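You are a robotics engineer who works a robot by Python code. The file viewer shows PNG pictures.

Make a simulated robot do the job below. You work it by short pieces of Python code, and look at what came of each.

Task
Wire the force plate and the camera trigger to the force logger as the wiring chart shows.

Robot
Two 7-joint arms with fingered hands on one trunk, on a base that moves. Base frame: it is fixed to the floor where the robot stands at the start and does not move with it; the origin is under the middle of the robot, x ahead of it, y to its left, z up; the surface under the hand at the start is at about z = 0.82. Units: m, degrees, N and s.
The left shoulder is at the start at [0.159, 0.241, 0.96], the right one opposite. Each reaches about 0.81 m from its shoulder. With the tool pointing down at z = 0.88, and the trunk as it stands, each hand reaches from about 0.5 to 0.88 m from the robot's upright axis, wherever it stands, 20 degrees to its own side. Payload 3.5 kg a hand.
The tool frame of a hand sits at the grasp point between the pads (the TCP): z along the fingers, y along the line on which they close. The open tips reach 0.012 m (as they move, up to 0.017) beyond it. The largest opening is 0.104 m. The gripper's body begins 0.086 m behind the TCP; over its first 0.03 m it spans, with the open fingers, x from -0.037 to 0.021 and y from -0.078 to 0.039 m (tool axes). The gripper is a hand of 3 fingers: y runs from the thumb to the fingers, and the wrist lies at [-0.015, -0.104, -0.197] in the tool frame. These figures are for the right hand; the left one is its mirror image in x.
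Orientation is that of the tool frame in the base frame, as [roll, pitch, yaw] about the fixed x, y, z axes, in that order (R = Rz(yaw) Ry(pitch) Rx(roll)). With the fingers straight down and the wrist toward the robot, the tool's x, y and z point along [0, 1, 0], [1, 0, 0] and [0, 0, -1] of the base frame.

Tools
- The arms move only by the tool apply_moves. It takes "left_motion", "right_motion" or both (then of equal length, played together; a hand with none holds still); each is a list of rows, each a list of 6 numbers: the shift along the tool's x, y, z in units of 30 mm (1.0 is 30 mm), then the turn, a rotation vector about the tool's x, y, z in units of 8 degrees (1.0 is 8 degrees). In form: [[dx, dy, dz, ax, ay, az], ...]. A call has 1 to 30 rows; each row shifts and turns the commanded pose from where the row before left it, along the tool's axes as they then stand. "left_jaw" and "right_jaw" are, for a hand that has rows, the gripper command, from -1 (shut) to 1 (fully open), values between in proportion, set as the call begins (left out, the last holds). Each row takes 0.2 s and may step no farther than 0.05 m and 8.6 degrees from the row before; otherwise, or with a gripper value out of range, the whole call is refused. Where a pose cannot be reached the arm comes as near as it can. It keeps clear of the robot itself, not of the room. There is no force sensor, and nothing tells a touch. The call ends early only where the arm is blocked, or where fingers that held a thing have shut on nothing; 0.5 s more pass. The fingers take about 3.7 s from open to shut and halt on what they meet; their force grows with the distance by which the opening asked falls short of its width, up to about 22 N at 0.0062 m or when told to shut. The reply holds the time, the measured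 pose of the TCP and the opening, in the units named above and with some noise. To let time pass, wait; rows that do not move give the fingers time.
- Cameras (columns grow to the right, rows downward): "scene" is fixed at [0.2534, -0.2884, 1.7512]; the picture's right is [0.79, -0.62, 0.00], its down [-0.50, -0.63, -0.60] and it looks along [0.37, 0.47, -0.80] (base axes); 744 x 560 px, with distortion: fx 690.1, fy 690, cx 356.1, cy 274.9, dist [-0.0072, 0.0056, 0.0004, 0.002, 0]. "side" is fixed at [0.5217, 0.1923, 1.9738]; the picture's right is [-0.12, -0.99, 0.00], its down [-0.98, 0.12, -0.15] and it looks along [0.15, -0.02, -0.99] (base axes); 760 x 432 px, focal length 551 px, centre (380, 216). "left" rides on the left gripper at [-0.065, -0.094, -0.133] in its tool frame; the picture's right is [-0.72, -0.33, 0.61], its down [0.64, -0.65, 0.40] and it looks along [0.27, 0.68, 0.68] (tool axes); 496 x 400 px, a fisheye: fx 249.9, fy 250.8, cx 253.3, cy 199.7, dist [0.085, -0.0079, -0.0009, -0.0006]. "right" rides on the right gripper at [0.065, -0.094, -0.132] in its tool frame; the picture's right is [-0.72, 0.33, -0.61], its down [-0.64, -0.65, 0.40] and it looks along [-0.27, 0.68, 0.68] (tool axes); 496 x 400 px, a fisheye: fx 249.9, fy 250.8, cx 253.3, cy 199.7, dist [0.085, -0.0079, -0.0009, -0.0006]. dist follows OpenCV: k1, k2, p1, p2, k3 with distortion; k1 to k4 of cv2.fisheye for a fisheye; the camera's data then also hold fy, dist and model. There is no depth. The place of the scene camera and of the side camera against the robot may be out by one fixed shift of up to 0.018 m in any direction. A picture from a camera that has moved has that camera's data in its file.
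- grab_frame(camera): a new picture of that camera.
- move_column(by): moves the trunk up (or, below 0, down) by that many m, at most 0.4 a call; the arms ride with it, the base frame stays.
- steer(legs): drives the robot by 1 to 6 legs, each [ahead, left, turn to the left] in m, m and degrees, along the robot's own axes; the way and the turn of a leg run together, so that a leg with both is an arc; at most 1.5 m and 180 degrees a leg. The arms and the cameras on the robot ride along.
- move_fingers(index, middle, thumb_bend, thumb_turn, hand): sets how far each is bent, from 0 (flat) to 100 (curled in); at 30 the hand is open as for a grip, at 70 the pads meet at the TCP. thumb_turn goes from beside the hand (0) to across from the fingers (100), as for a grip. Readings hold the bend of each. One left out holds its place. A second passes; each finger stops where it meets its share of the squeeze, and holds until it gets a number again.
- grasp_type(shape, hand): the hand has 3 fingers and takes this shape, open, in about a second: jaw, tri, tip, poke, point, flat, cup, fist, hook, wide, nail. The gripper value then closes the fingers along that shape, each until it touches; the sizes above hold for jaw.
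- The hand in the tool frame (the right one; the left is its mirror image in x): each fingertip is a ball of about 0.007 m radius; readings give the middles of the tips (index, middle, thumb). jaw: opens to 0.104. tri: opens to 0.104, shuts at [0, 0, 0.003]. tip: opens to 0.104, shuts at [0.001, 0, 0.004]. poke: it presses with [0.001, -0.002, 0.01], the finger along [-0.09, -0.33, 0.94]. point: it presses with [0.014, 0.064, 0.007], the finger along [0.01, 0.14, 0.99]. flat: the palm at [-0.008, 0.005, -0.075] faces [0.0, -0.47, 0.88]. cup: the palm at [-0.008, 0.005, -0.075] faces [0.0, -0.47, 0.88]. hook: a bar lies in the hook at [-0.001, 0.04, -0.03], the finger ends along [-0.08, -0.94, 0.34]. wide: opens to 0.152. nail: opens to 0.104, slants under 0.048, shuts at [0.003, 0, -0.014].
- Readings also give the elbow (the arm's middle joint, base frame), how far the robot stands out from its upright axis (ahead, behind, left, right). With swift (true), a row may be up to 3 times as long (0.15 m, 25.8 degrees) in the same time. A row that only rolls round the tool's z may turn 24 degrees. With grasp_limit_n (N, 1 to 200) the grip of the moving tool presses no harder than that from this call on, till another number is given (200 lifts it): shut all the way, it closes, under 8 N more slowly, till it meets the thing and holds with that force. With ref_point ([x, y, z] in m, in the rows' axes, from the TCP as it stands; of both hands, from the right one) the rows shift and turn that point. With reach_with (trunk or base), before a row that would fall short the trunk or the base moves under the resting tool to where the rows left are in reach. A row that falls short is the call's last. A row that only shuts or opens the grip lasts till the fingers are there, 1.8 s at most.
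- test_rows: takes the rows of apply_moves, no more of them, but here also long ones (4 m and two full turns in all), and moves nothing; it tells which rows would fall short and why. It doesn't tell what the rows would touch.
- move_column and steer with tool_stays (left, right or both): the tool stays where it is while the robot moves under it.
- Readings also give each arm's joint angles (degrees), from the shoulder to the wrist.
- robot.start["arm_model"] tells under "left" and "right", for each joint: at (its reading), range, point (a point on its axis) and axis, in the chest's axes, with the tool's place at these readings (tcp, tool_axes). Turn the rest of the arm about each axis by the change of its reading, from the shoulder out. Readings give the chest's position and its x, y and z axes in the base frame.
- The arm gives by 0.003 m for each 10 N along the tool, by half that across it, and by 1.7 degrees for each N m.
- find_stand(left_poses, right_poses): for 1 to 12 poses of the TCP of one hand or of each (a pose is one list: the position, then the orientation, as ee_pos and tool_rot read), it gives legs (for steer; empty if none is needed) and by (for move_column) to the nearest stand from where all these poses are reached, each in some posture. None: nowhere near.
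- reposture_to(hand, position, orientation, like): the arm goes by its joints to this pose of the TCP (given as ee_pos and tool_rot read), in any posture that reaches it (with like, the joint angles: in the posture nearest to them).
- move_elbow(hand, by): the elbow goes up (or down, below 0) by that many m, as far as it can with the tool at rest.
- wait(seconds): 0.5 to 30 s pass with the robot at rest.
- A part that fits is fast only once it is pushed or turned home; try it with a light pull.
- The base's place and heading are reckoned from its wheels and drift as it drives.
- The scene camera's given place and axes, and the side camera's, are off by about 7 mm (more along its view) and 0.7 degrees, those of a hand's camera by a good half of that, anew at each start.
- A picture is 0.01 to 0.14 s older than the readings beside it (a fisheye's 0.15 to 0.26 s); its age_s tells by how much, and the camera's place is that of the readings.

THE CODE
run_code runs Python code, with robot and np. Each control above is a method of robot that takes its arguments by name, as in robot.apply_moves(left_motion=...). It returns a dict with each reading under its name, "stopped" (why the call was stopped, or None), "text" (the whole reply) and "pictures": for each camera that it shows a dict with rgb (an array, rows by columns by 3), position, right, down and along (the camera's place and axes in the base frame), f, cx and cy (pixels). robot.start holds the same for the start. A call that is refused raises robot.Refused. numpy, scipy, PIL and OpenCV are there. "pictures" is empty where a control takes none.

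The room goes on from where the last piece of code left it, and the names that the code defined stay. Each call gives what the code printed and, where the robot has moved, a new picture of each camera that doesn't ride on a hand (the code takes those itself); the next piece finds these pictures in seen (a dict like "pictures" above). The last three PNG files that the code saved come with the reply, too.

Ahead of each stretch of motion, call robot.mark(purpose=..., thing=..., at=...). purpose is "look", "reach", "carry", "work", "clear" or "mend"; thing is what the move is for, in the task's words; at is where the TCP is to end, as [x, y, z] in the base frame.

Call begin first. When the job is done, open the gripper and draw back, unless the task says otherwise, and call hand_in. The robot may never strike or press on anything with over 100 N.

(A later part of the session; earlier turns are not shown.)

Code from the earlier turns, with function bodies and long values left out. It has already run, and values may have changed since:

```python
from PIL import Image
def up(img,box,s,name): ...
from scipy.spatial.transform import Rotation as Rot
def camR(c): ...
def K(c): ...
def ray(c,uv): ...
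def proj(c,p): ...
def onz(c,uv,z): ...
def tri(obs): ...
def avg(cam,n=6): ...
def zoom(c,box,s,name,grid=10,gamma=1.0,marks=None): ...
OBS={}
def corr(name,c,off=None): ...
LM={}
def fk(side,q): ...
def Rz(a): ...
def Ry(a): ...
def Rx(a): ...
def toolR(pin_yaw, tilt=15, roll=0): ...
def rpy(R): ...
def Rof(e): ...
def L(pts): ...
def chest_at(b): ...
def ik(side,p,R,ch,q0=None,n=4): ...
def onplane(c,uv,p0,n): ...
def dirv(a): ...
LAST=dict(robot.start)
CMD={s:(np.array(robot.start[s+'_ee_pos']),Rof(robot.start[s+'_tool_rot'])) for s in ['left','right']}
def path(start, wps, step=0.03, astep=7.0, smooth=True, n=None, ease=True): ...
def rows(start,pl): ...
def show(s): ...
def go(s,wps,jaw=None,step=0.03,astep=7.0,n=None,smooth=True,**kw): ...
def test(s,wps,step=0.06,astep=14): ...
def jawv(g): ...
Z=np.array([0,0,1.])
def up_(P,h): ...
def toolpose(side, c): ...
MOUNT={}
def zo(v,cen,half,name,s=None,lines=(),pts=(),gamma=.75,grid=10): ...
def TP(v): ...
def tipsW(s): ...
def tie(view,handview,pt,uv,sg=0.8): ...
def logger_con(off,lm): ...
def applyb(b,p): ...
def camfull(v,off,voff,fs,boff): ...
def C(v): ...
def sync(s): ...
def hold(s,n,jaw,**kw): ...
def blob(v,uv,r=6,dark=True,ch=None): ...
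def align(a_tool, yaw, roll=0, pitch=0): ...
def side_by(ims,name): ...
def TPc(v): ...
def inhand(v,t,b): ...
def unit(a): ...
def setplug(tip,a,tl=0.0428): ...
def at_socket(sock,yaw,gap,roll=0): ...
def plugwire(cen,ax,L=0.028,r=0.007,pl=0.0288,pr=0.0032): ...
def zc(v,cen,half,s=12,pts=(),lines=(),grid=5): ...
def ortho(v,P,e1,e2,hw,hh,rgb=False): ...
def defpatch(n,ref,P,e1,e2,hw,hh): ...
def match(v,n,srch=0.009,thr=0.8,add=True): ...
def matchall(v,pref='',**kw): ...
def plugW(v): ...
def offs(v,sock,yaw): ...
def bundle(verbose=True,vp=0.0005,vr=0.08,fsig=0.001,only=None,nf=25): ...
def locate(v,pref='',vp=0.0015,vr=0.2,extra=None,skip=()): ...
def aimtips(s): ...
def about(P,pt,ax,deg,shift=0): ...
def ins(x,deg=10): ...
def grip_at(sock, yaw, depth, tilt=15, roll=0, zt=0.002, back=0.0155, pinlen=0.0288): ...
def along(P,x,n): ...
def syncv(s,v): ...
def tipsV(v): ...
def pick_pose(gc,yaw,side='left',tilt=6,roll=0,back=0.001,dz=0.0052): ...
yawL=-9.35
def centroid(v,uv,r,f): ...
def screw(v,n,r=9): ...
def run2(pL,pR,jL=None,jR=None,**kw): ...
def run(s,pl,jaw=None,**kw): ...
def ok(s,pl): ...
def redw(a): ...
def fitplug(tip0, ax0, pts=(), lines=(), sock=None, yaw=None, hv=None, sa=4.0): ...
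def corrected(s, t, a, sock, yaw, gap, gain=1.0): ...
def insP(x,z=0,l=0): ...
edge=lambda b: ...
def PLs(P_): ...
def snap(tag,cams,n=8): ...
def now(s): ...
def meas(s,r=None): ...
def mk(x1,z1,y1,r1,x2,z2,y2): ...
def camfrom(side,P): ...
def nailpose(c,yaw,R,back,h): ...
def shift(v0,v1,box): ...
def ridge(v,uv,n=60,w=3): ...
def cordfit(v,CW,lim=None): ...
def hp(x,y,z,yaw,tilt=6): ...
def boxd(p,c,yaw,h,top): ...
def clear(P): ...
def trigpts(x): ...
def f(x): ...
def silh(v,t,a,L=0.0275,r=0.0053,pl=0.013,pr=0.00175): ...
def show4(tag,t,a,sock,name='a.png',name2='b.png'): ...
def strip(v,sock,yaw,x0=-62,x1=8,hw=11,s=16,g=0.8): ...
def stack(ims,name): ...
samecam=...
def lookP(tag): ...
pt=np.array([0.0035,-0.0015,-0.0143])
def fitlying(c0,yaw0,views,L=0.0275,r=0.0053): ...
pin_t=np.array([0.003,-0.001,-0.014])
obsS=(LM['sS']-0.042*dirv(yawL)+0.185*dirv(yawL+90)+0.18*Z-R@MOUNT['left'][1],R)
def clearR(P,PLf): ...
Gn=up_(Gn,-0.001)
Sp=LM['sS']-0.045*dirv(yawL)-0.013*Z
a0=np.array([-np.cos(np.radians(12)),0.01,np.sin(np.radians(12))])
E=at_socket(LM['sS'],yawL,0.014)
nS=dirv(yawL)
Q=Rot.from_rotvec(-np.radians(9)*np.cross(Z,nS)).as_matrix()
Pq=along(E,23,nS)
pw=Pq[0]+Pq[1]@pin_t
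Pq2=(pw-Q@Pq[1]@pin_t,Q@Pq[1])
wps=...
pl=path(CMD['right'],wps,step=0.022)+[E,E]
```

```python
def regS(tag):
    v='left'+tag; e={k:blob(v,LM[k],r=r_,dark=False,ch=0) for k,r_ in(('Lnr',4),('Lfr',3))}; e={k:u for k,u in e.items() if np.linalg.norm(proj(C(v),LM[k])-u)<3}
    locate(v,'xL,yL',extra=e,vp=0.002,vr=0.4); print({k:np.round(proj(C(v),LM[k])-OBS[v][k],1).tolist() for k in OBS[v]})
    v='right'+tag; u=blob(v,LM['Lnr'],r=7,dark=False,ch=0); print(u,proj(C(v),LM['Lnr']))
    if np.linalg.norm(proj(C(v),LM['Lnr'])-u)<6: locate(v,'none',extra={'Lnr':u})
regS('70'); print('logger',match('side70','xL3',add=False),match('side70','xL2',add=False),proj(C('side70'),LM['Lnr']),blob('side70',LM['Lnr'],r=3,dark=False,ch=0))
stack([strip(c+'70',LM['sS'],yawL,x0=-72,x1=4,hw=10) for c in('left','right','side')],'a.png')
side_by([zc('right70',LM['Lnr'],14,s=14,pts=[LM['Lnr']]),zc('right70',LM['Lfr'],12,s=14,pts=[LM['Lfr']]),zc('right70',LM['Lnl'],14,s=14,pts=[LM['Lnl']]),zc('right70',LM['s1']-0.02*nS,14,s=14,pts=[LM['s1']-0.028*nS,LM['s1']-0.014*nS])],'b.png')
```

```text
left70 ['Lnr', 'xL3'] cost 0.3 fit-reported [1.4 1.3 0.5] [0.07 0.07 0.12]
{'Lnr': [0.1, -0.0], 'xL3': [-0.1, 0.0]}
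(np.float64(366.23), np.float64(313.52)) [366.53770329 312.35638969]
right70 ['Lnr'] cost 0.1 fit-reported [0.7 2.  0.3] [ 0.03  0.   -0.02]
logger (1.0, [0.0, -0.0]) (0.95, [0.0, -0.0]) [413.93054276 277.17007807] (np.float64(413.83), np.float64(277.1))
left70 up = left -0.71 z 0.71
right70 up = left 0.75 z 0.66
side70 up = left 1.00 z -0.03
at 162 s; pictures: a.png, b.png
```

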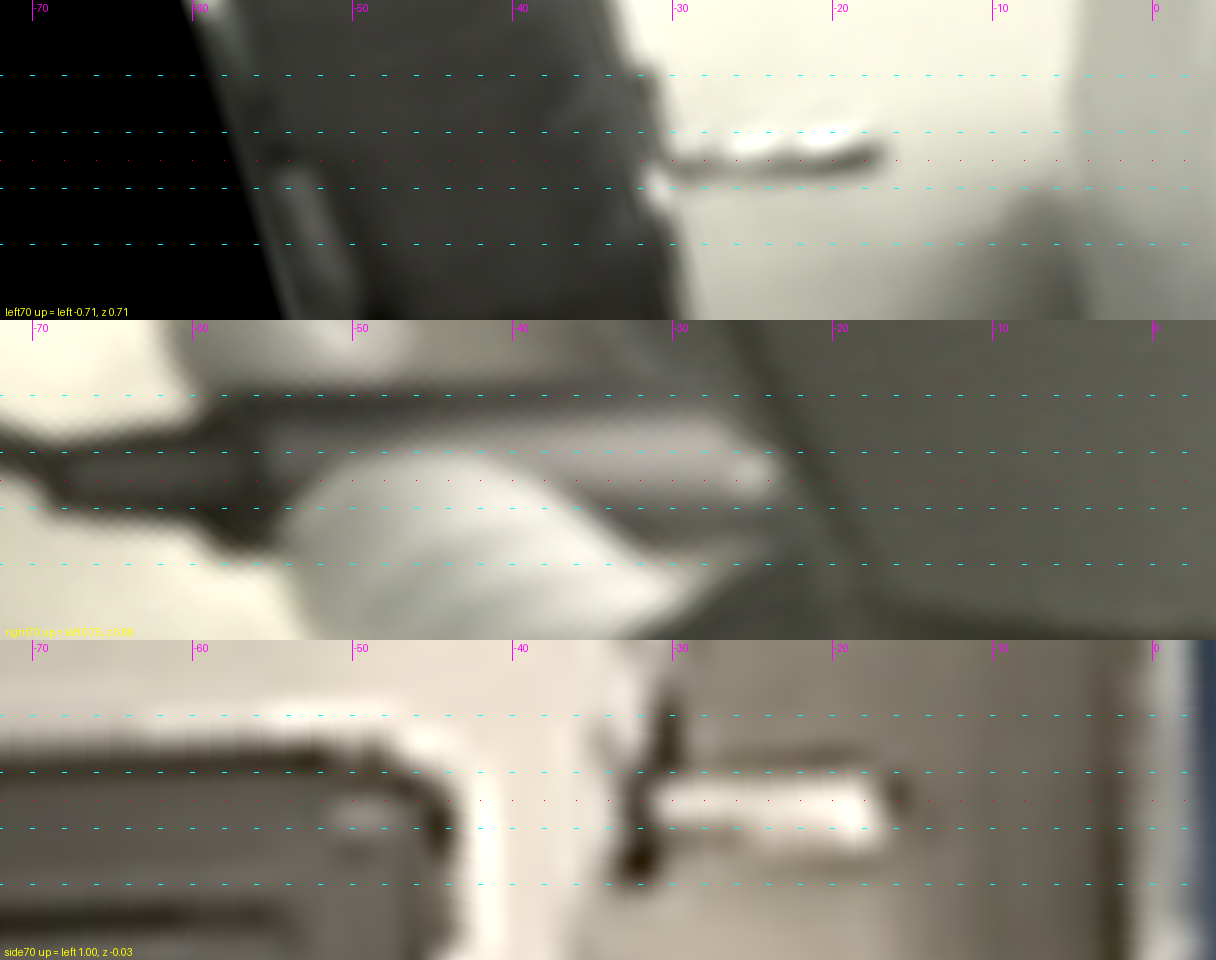

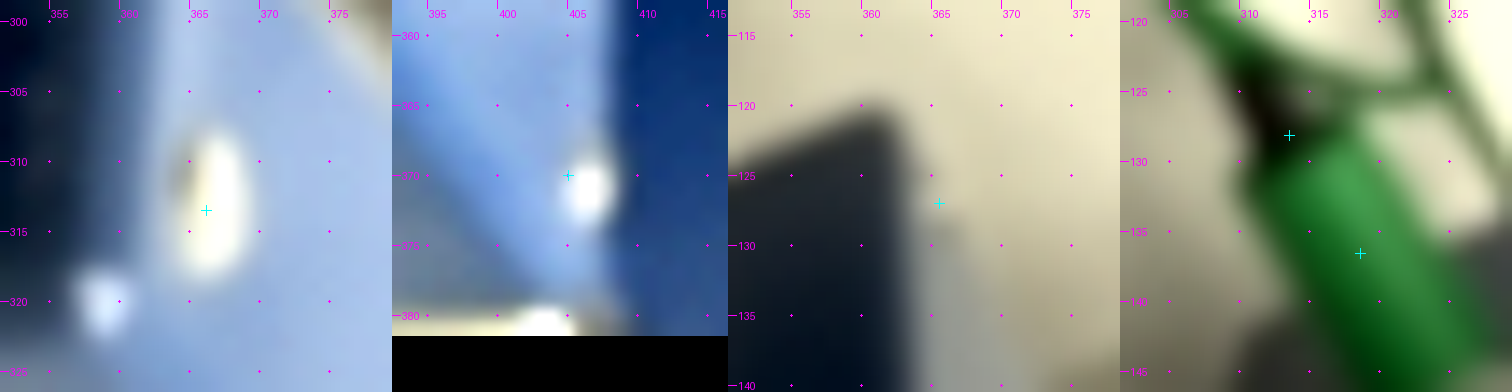

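```python
locate('right70','none',extra=dict(Lnr=(366.8,313.2),Lfr=(406.5,371.0),Lnl=(364.7,126.8)),vp=0.002,vr=0.3)
e=dict(Lnr=OBS['left70']['Lnr'],Tnl=blob('left70',LM['Tnl'],r=3,dark=False,ch=2)); print(e,proj(C('left70'),[LM['Tnl'],LM['Lfr']]))
print({k:match('left70',k,thr=0.3,add=False) for k in('xL1','xL2','xL3','yLS','yL3','xT0')})
stack([strip(c+'70',LM['sS'],yawL,x0=-72,x1=4,hw=9) for c in('left','right')]+[strip('left70',LM['s3'],yawL,x0=-40,x1=4,hw=9)],'a.png')
side_by([zc('left70',LM[k],10,s=16,pts=[LM[k]]) for k in('Lfr','Tnl')]+[Image.fromarray(np.clip(ortho(v,LM['sS']+0.012*Z,dirv(yawL-90),-Z,0.035,0.025,rgb=True).astype(float)*2,0,255).astype(np.uint8)).resize((490,350),Image.BICUBIC) for v in('left68','left2')],'b.png')
```

```text
right70 ['Lnr', 'Lfr', 'Lnl'] cost 2.8 fit-reported [ 2.5  2.9 -0.4] [0.5  0.05 0.21]
{'Lnr': (np.float64(397.36), np.float64(174.96)), 'Tnl': (np.float64(368.53), np.float64(140.16))} [[366.86166787 141.19895152]
 [279.4931085  221.42036173]]
{'xL1': None, 'xL2': (0.63, [-0.5, -0.0]), 'xL3': (0.98, [-0.1, -0.1]), 'yLS': (0.66, [0.6, 0.4]), 'yL3': (0.69, [0.4, 1.0]), 'xT0': (0.8, [3.4, 0.8])}
left70 up = left -0.71 z 0.71
right70 up = left 0.75 z 0.66
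left70 up = left -0.85 z 0.52
at 162 s; pictures: a.png, b.png
```

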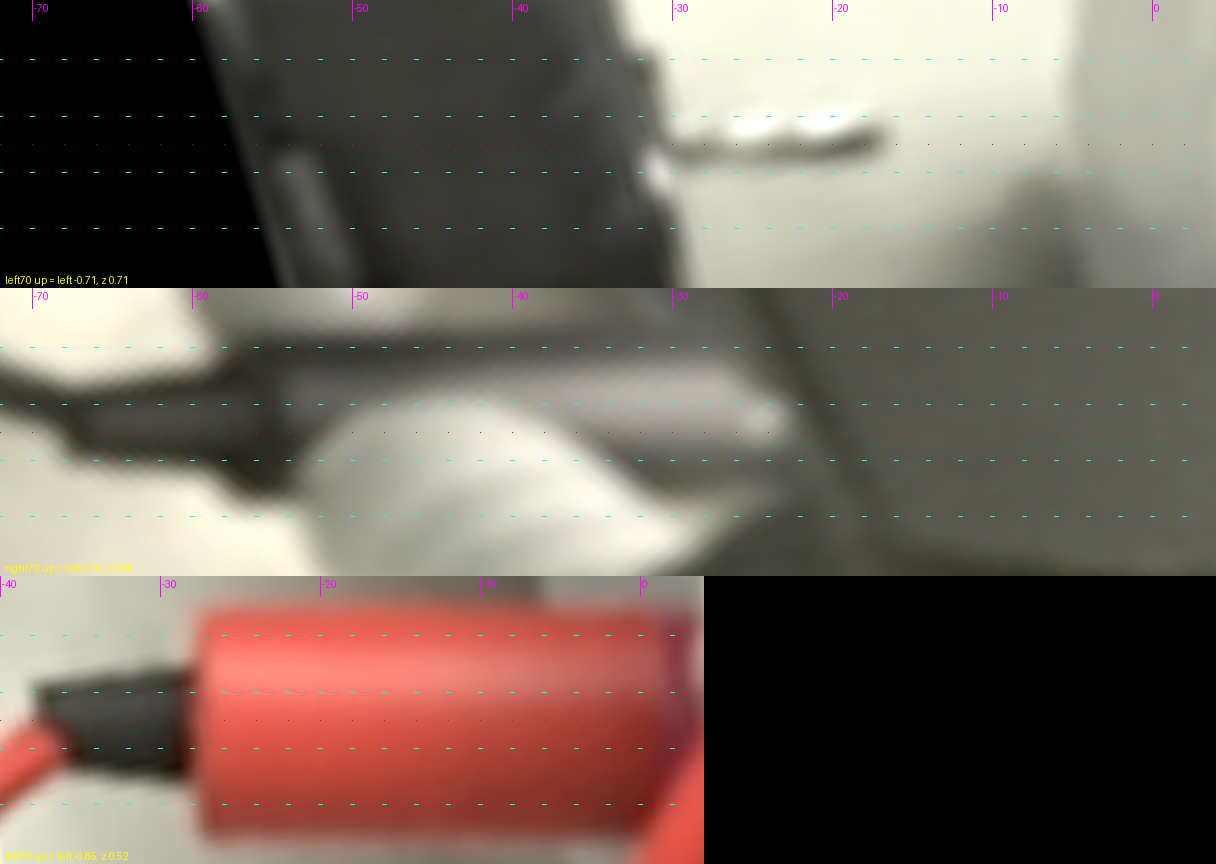

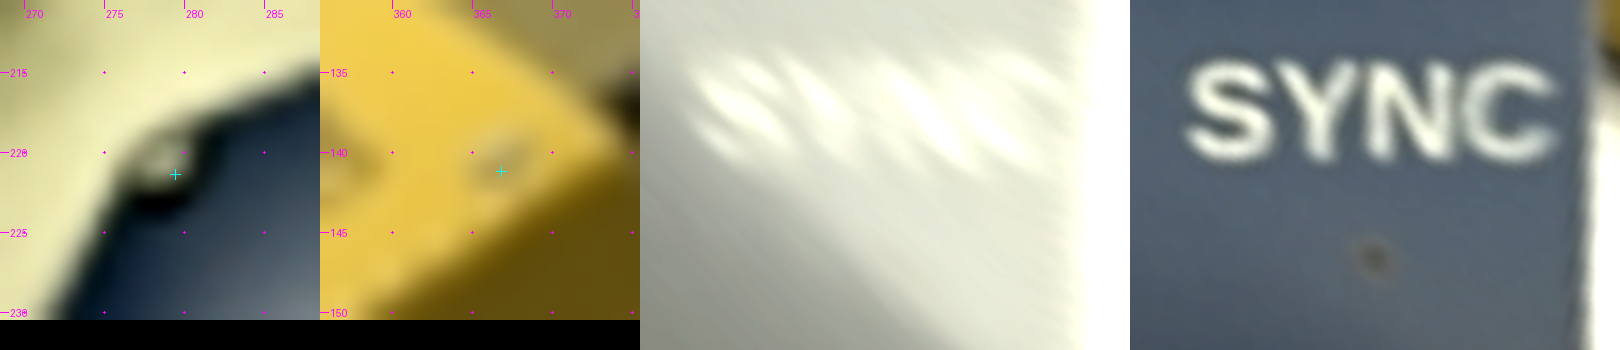

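```python
n_=nS; t=LM['sS']-0.0162*n_+0.0015*Z; a=unit(n_+np.radians(1.8)*Z-np.radians(0.4)*dirv(yawL+90))
mouth,Rc=corrected('right',t,a,LM['sS'],yawL,0.0); print('tilt',np.degrees(np.arcsin(Rc[:,2]@n_)))
pl=path(CMD['right'],[insP(-3)],n=3)+[insP(-3)]*2
def lookS(tag,x0=-62):
    snap(tag,['side','right','left'],8); samecam('left'+tag,'left70')
    locate('left'+tag,'xL3',extra={'Lnr':blob('left'+tag,LM['Lnr'],r=4,dark=False,ch=0)},vp=0.002,vr=0.4)
    v='right'+tag; u=np.array(blob(v,LM['Lnr'],r=7,dark=False,ch=0))+[0.5,-0.3]
    if np.linalg.norm(proj(C(v),LM['Lnr'])-u)<6: locate(v,'none',extra={'Lnr':tuple(u)})
    print('in hand',shift('right70',v,(232,218,256,242)),'logger',match('side'+tag,'xL3',add=False))
    stack([strip(c+tag,LM['sS'],yawL,x0=x0,hw=9) for c in('left','right','side')],'a.png'); zoom(C('left'+tag),[360,130,496,290],5,'b.png',gamma=.7)
if ok('right',pl):
    robot.mark(purpose='work',thing='push the black plug into the logger SYNC socket',at=[float(x) for x in insP(14)[0]])
    run('right',pl); lookS('71')
```

```text
tilt 10.200820876425452
right 5 every row is in reach
right pos [0.5141 0.156  0.8395] err mm [-0.9  0.9  1.4] rot err [ 0.08 -0.11 -0.45] gap 0.0068 bend [75.0, 100.0, 50.0, 100.0] tips [[0.0036, 0.0091, -0.014], [-0.0085, -0.0024, -0.0585], [0.0023, -0.0126, -0.0149]] q [131.9, 25.2, -90.6, 132.9, 77.1, -58.8, 39.0] elb [0.5556, -0.2124, 1.0574] chest [0.2361, 0.1011, 0.9711] t 162.8
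left71 ['Lnr', 'xL3'] cost 0.3 fit-reported [1.6 1.5 0.4] [0.05 0.07 0.14]
right71 ['Lnr'] cost 0.1 fit-reported [0.6 1.8 0.1] [ 0.02 -0.   -0.01]
in hand (0.2, -0.23, 0.92) logger (1.0, [0.0, -0.0])
left71 up = left -0.71 z 0.71
right71 up = left 0.76 z 0.66
side71 up = left 1.00 z -0.03
at 163 s; pictures: scene, side, a.png, b.png
```

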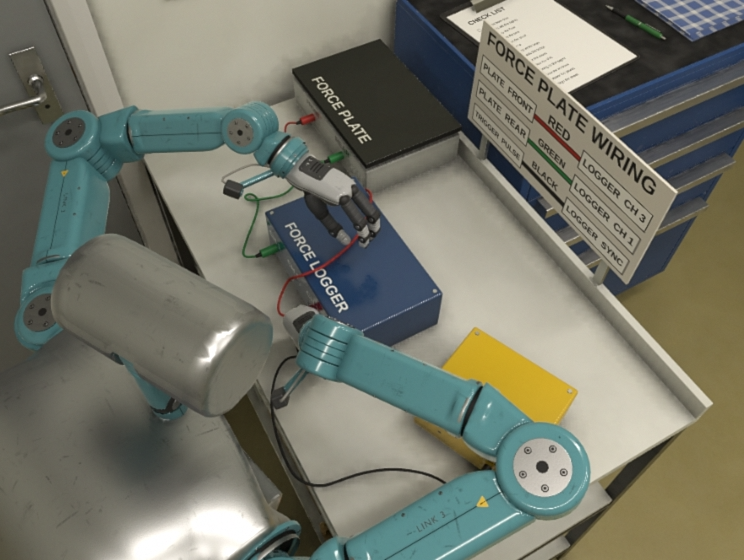

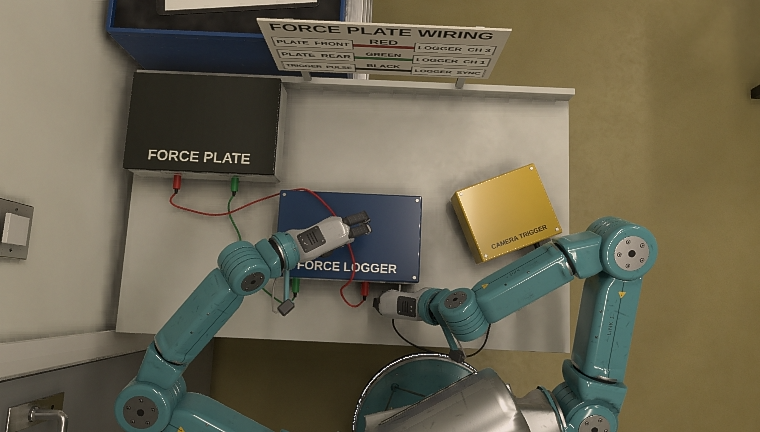

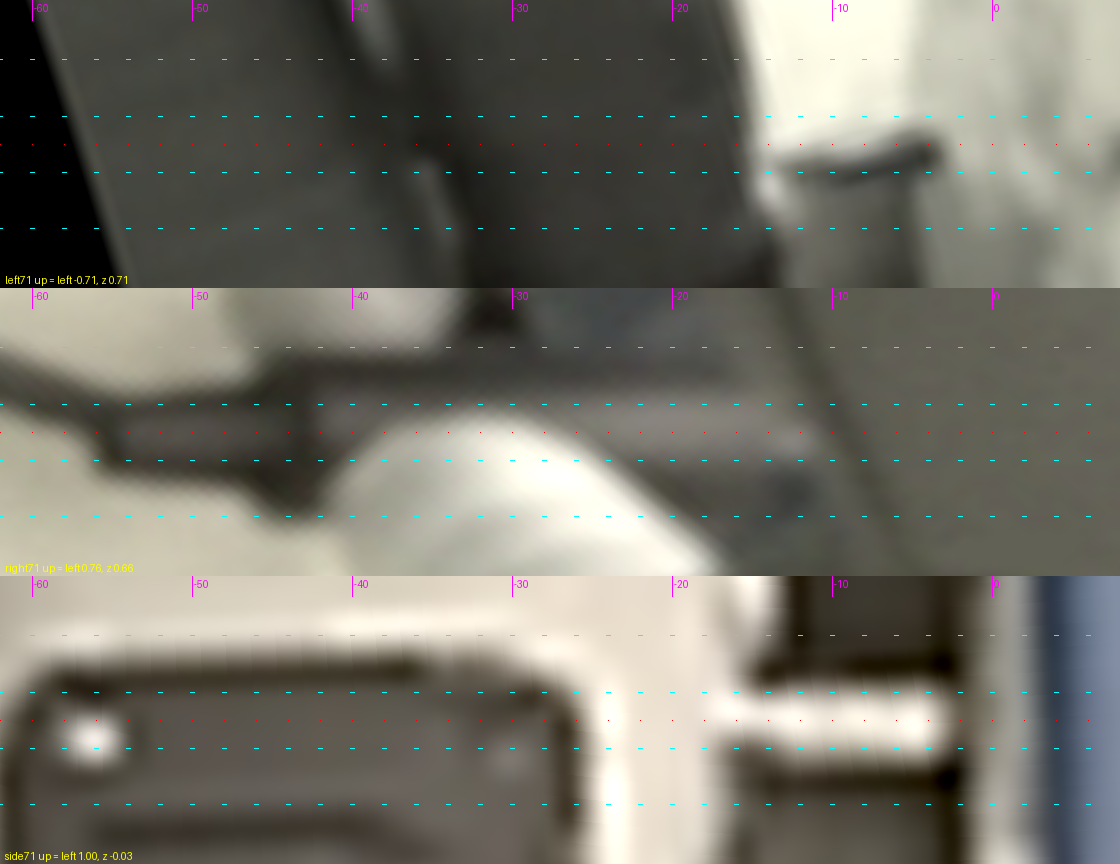

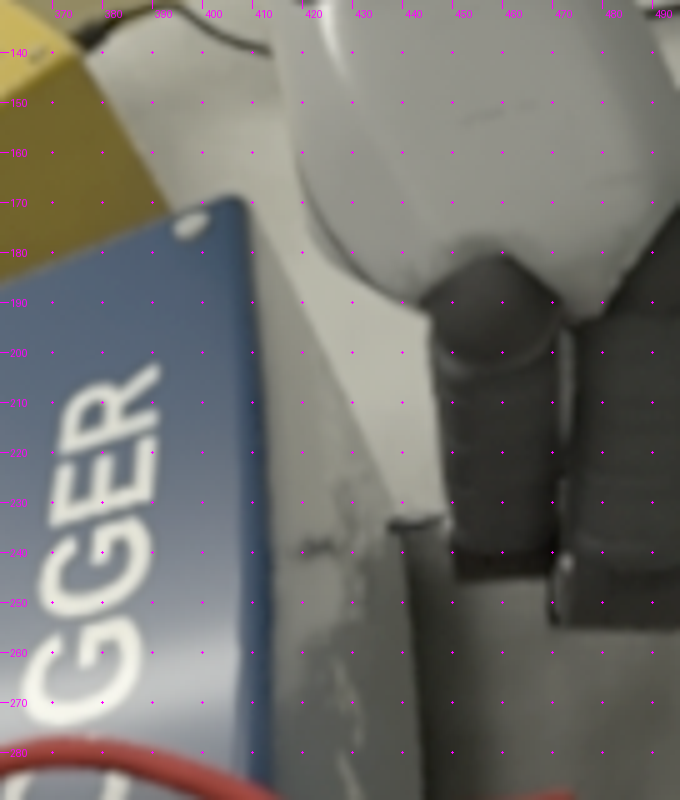

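```python
run('right',[insP(x,0.2) for x in(-1.5,0,1.5,3.5,5.5,7.5,9.5,11,12,12,12)]); lookS('72')
```

```text
right pos [0.5259 0.1548 0.8392] err mm [-3.9  2.2  0.9] rot err [-0.08  0.12  0.01] gap 0.007 bend [75.0, 100.0, 50.0, 100.0] tips [[0.0036, 0.0091, -0.014], [-0.009, -0.0013, -0.0585], [0.0034, -0.0115, -0.0151]] q [131.1, 26.4, -90.9, 131.1, 78.4, -58.0, 35.0] elb [0.5575, -0.2193, 1.0511] chest [0.2364, 0.1006, 0.9709] t 165.1
left72 ['Lnr', 'xL3'] cost 0.2 fit-reported [0.8 1.4 0.5] [0.09 0.07 0.01]
right72 ['Lnr'] cost 0.5 fit-reported [0.5 2.7 0.7] [ 0.06  0.02 -0.03]
in hand (-0.87, -2.91, 0.77) logger (1.0, [0.0, -0.0])
left72 up = left -0.71 z 0.71
right72 up = left 0.76 z 0.65
side72 up = left 1.00 z -0.03
at 165 s; pictures: scene, side, a.png, b.png
```

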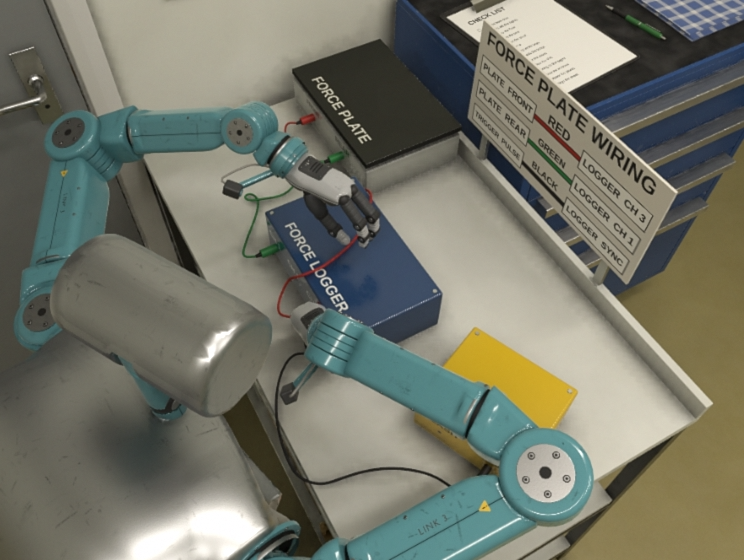

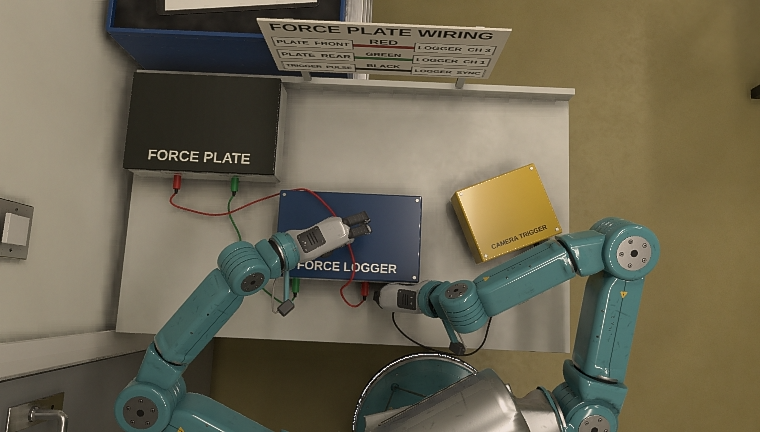

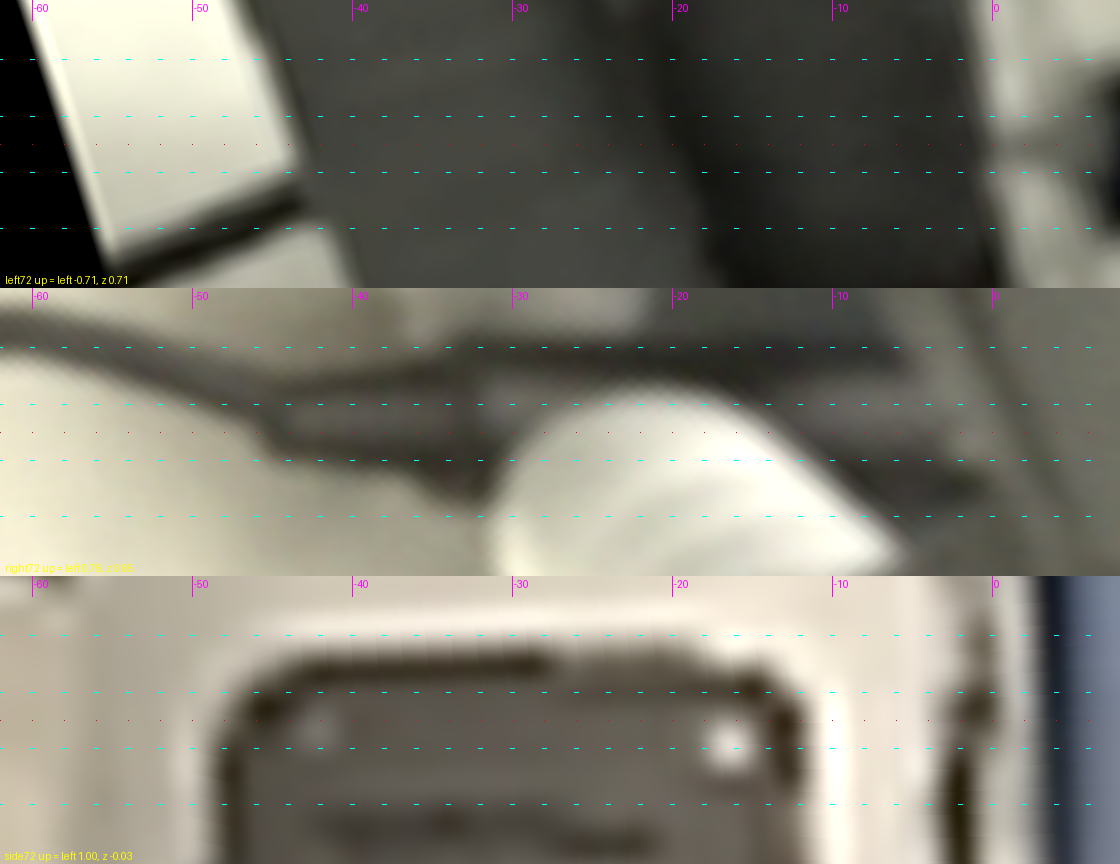

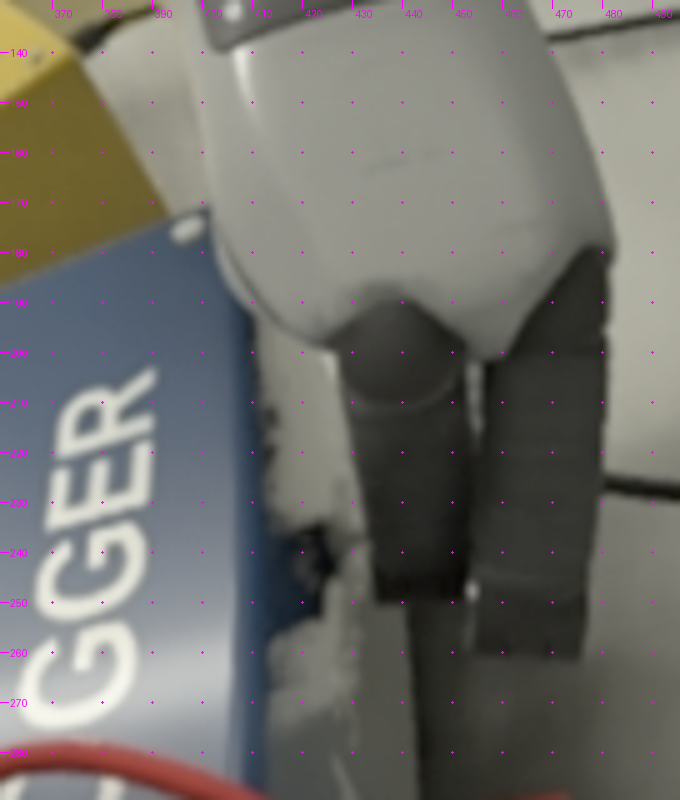

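```python
run('right',[insP(x,z,-0.3) for x,z in((13.3,-0.4),(14.7,-0.8),(16,-1),(16,-1),(16,-1))]); lookS('73')
```

```text
right pos [0.5293 0.1537 0.8381] err mm [-4.4  2.   1. ] rot err [-0.08  0.12  0.01] gap 0.0072 bend [75.0, 100.0, 50.0, 100.0] tips [[0.0036, 0.0091, -0.014], [-0.009, -0.0013, -0.0585], [0.0046, -0.0115, -0.0161]] q [130.9, 26.8, -91.0, 130.8, 78.5, -57.8, 34.2] elb [0.5608, -0.2205, 1.051] chest [0.2361, 0.1007, 0.9709] t 166.2
left73 ['Lnr', 'xL3'] cost 4.4 fit-reported [ 1.2 -0.4 -1.7] [-0.36 -0.42 -0.4 ]
right73 ['Lnr'] cost 0.1 fit-reported [ 0.5  1.7 -0.1] [ 0.02 -0.01 -0.01]
in hand (-2.0, -4.04, 0.72) logger (1.0, [0.0, -0.0])
left73 up = left -0.71 z 0.71
right73 up = left 0.75 z 0.66
side73 up = left 1.00 z -0.03
at 166 s; pictures: scene, side, a.png, b.png
```

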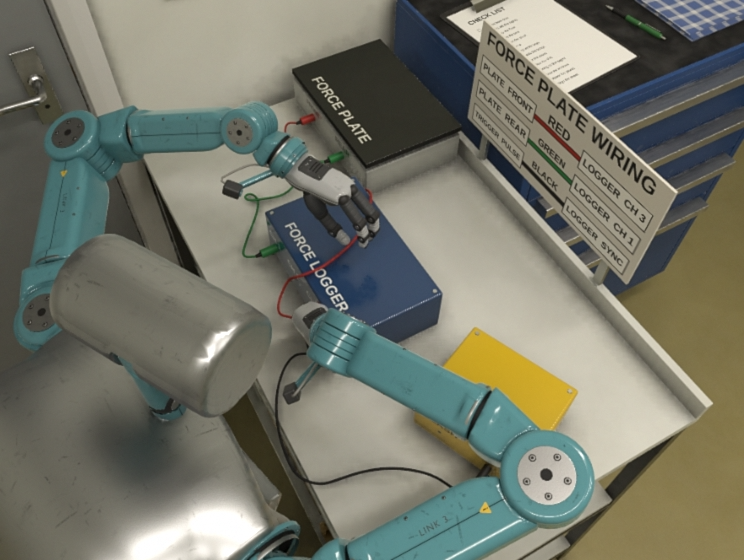

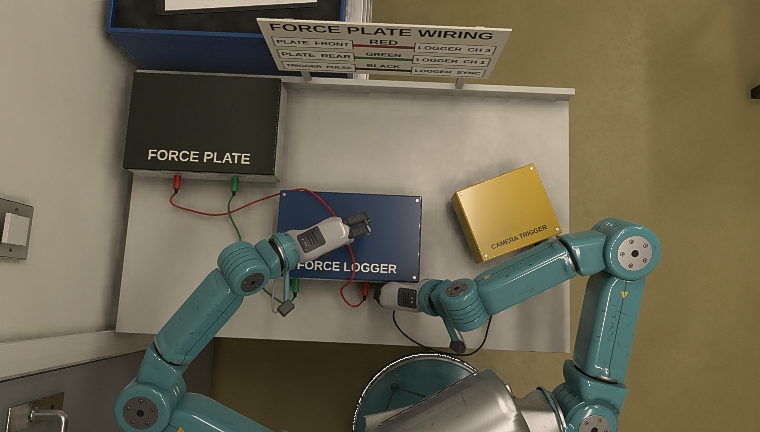

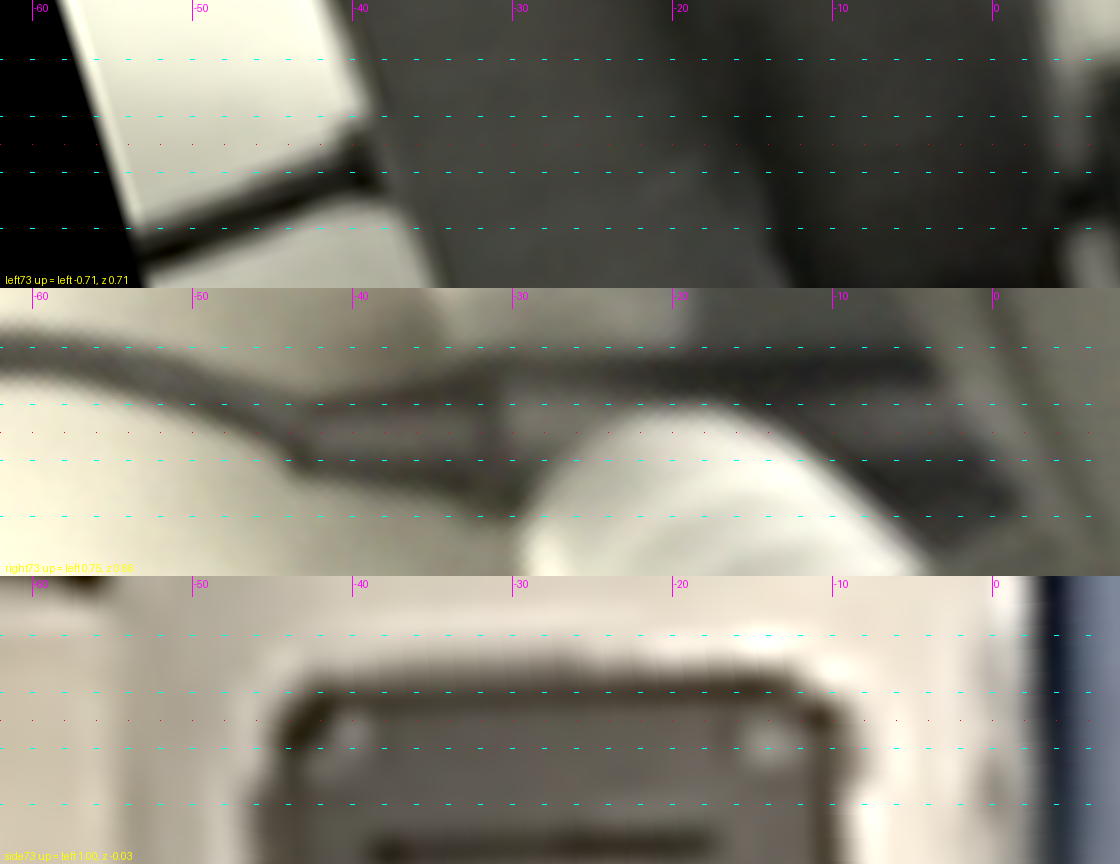

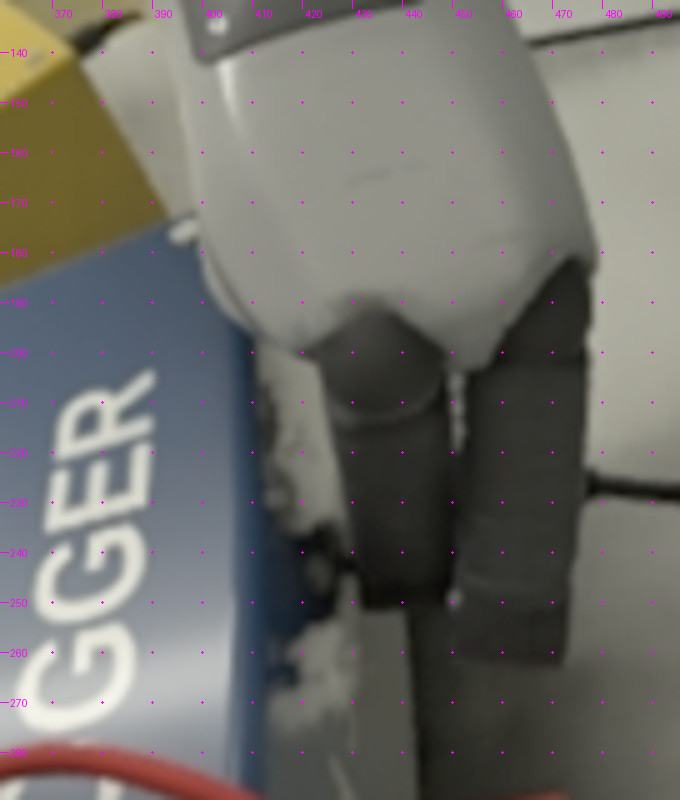

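```python
N0=insP(9.0,-0.3); pw=N0[0]+N0[1]@pt
Q=Rot.from_rotvec(-np.radians(10)*np.cross(Z,n_)).as_matrix(); R2=Q@N0[1]
N1=(pw-0.0022*n_-0.001*Z-R2@pt,R2)
pl=[insP(11,-.5),N0,N0]+path(N0,[N1],n=3)+[N1]
if ok('right',pl+[along(N1,18,n_)]):
    run('right',pl,jawv(0.016)); lookS('74')
    tw=tipsV('right74')-LM['sS']; print(np.round(np.c_[tw@n_,tw@np.cross(Z,n_),tw[:,2]]*1e3,1))
    side_by([zo(v,[256,245],40,None,s=9,gamma=.6) for v in('right63','right74')],'c.png')
```

```text
right 8 every row is in reach
right pos [0.526  0.1529 0.8386] err mm [-0.9 -0.2  0.6] rot err [-0.06 -0.19 -0.07] gap 0.0159 bend [73.0, 93.0, 50.0, 100.0] tips [[0.0023, 0.0164, -0.0135], [-0.0094, -0.0043, -0.0481], [0.0026, -0.016, -0.015]] q [133.8, 22.9, -92.1, 136.2, 67.8, -64.0, 42.6] elb [0.5555, -0.2015, 1.0655] chest [0.2369, 0.1005, 0.9708] t 168.1
left74 ['Lnr', 'xL3'] cost 0.3 fit-reported [1.4 1.2 0.4] [0.07 0.07 0.13]
right74 ['Lnr'] cost 0.0 fit-reported [0.9 1.3 0.4] [-0.    0.02 -0.01]
in hand (5.59, 1.44, 0.46) logger (1.0, [0.0, -0.0])
left74 up = left -0.71 z 0.71
right74 up = left 0.69 z 0.72
side74 up = left 1.00 z -0.03
[[-25.   19.1  -0.7]
 [-26.2  -1.5  35.8]
 [-25.9 -13.3   0.6]]
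at 168 s; pictures: scene, side, a.png, b.png, c.png
```

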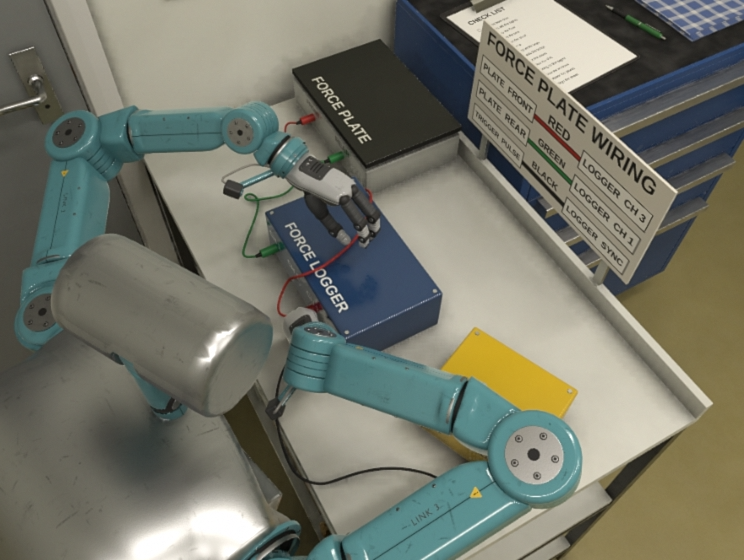

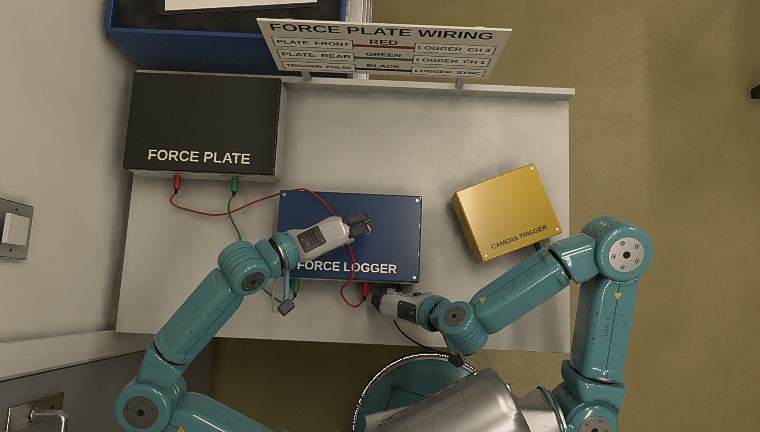

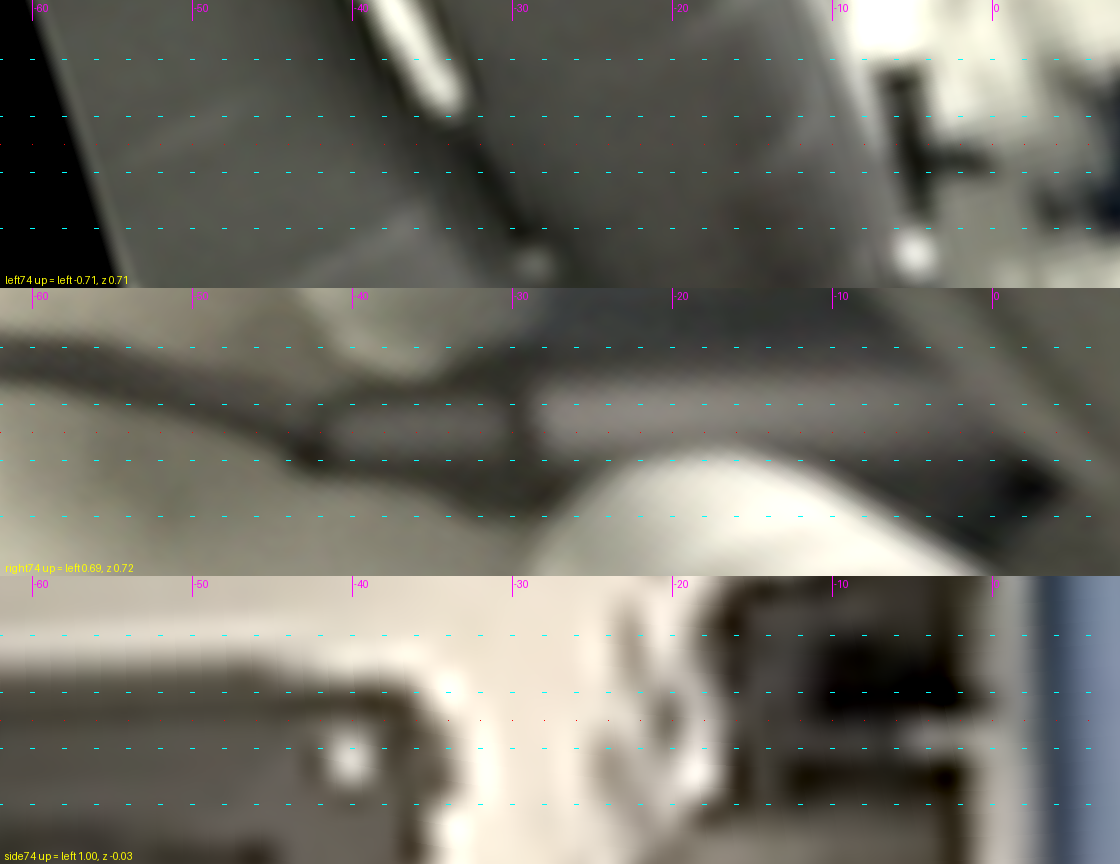

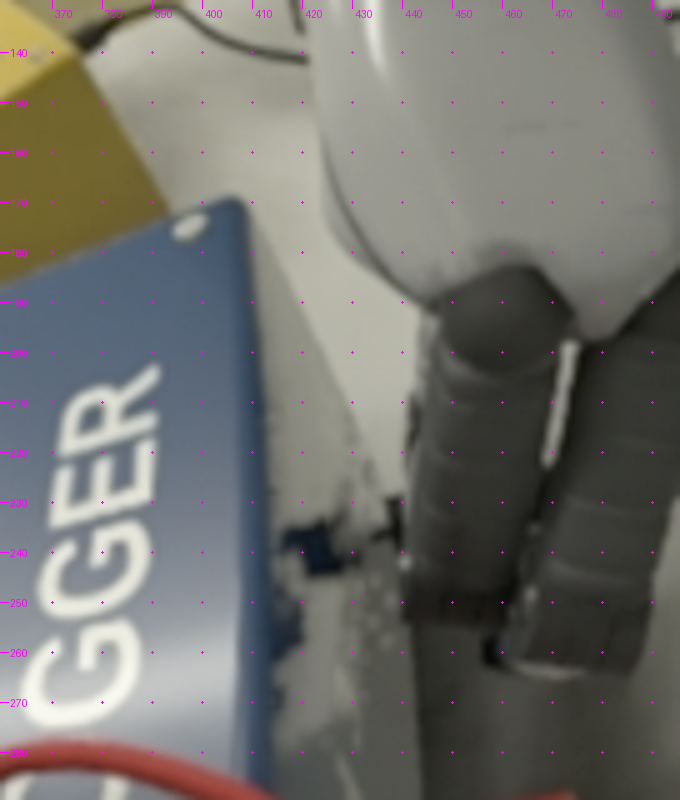

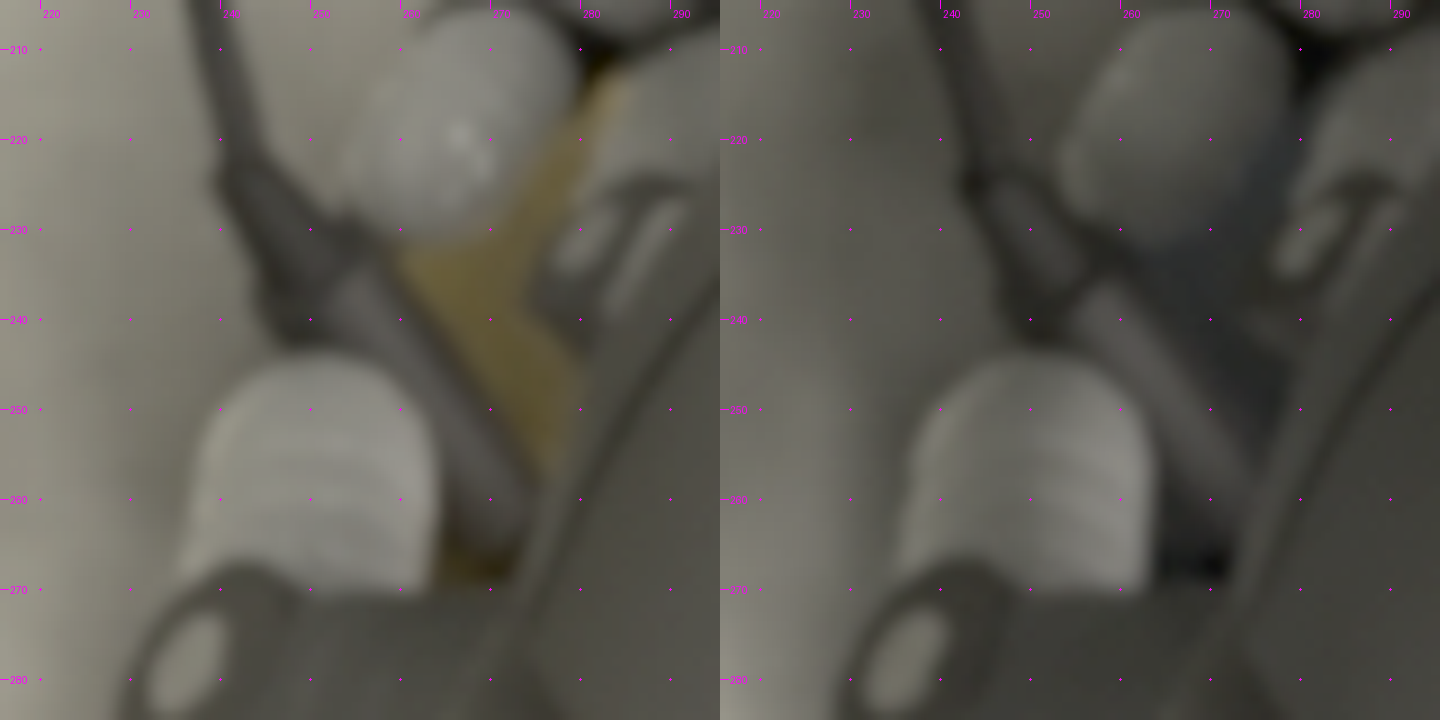

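```python
mouth,Rc=N1[0]+0.001*n_-0.0006*np.cross(Z,n_)-0.0094*n_,N1[1]
run('right',[insP(9.4)]*2,-1,grasp_limit_n=18)
if LAST['right_finger_gap']>0.008: run('right',[insP(9.4)])
if LAST['right_finger_gap']>0.004:
    run('right',[insP(x,z) for x,z in((11.5,-.2),(14,-.5),(16.5,-.8),(18.5,-1.1),(20.5,-1.4),(22.5,-1.6),(24.3,-1.8),(26,-2),(26,-2),(26,-2))])
lookS('75')
```

```text
right pos [0.5278 0.1529 0.8394] err mm [0.  0.6 1.4] rot err [-0.06 -0.19 -0.07] gap 0.0078 bend [75.0, 95.0, 50.0, 100.0] tips [[0.004, 0.009, -0.014], [-0.0083, -0.0043, -0.0495], [0.0027, -0.0125, -0.0162]] q [133.7, 23.0, -92.1, 136.2, 67.8, -63.9, 42.4] elb [0.555, -0.1997, 1.065] chest [0.236, 0.1008, 0.9719] t 169.1
right pos [0.5365 0.1513 0.8371] err mm [-7.7  1.7  1.1] rot err [ 0.05 -0.11  0.46] gap 0.0073 bend [75.0, 100.0, 50.0, 100.0] tips [[0.0043, 0.0087, -0.0152], [-0.0084, -0.0019, -0.0586], [0.0038, -0.0119, -0.0159]] q [132.9, 24.5, -92.7, 134.8, 68.0, -62.5, 39.2] elb [0.5563, -0.2055, 1.0628] chest [0.2335, 0.1018, 0.9716] t 171.2
left75 ['Lnr', 'xL3'] cost 0.9 fit-reported [-1.5  0.6 -0.1] [0.18 0.35 0.02]
in hand (5.86, -3.47, 0.35) logger (0.95, [0.6, -2.6])
left75 up = left -0.71 z 0.71
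right75 up = left 0.68 z 0.74
side75 up = left 1.00 z -0.03
at 171 s; pictures: scene, side, a.png, b.png
```

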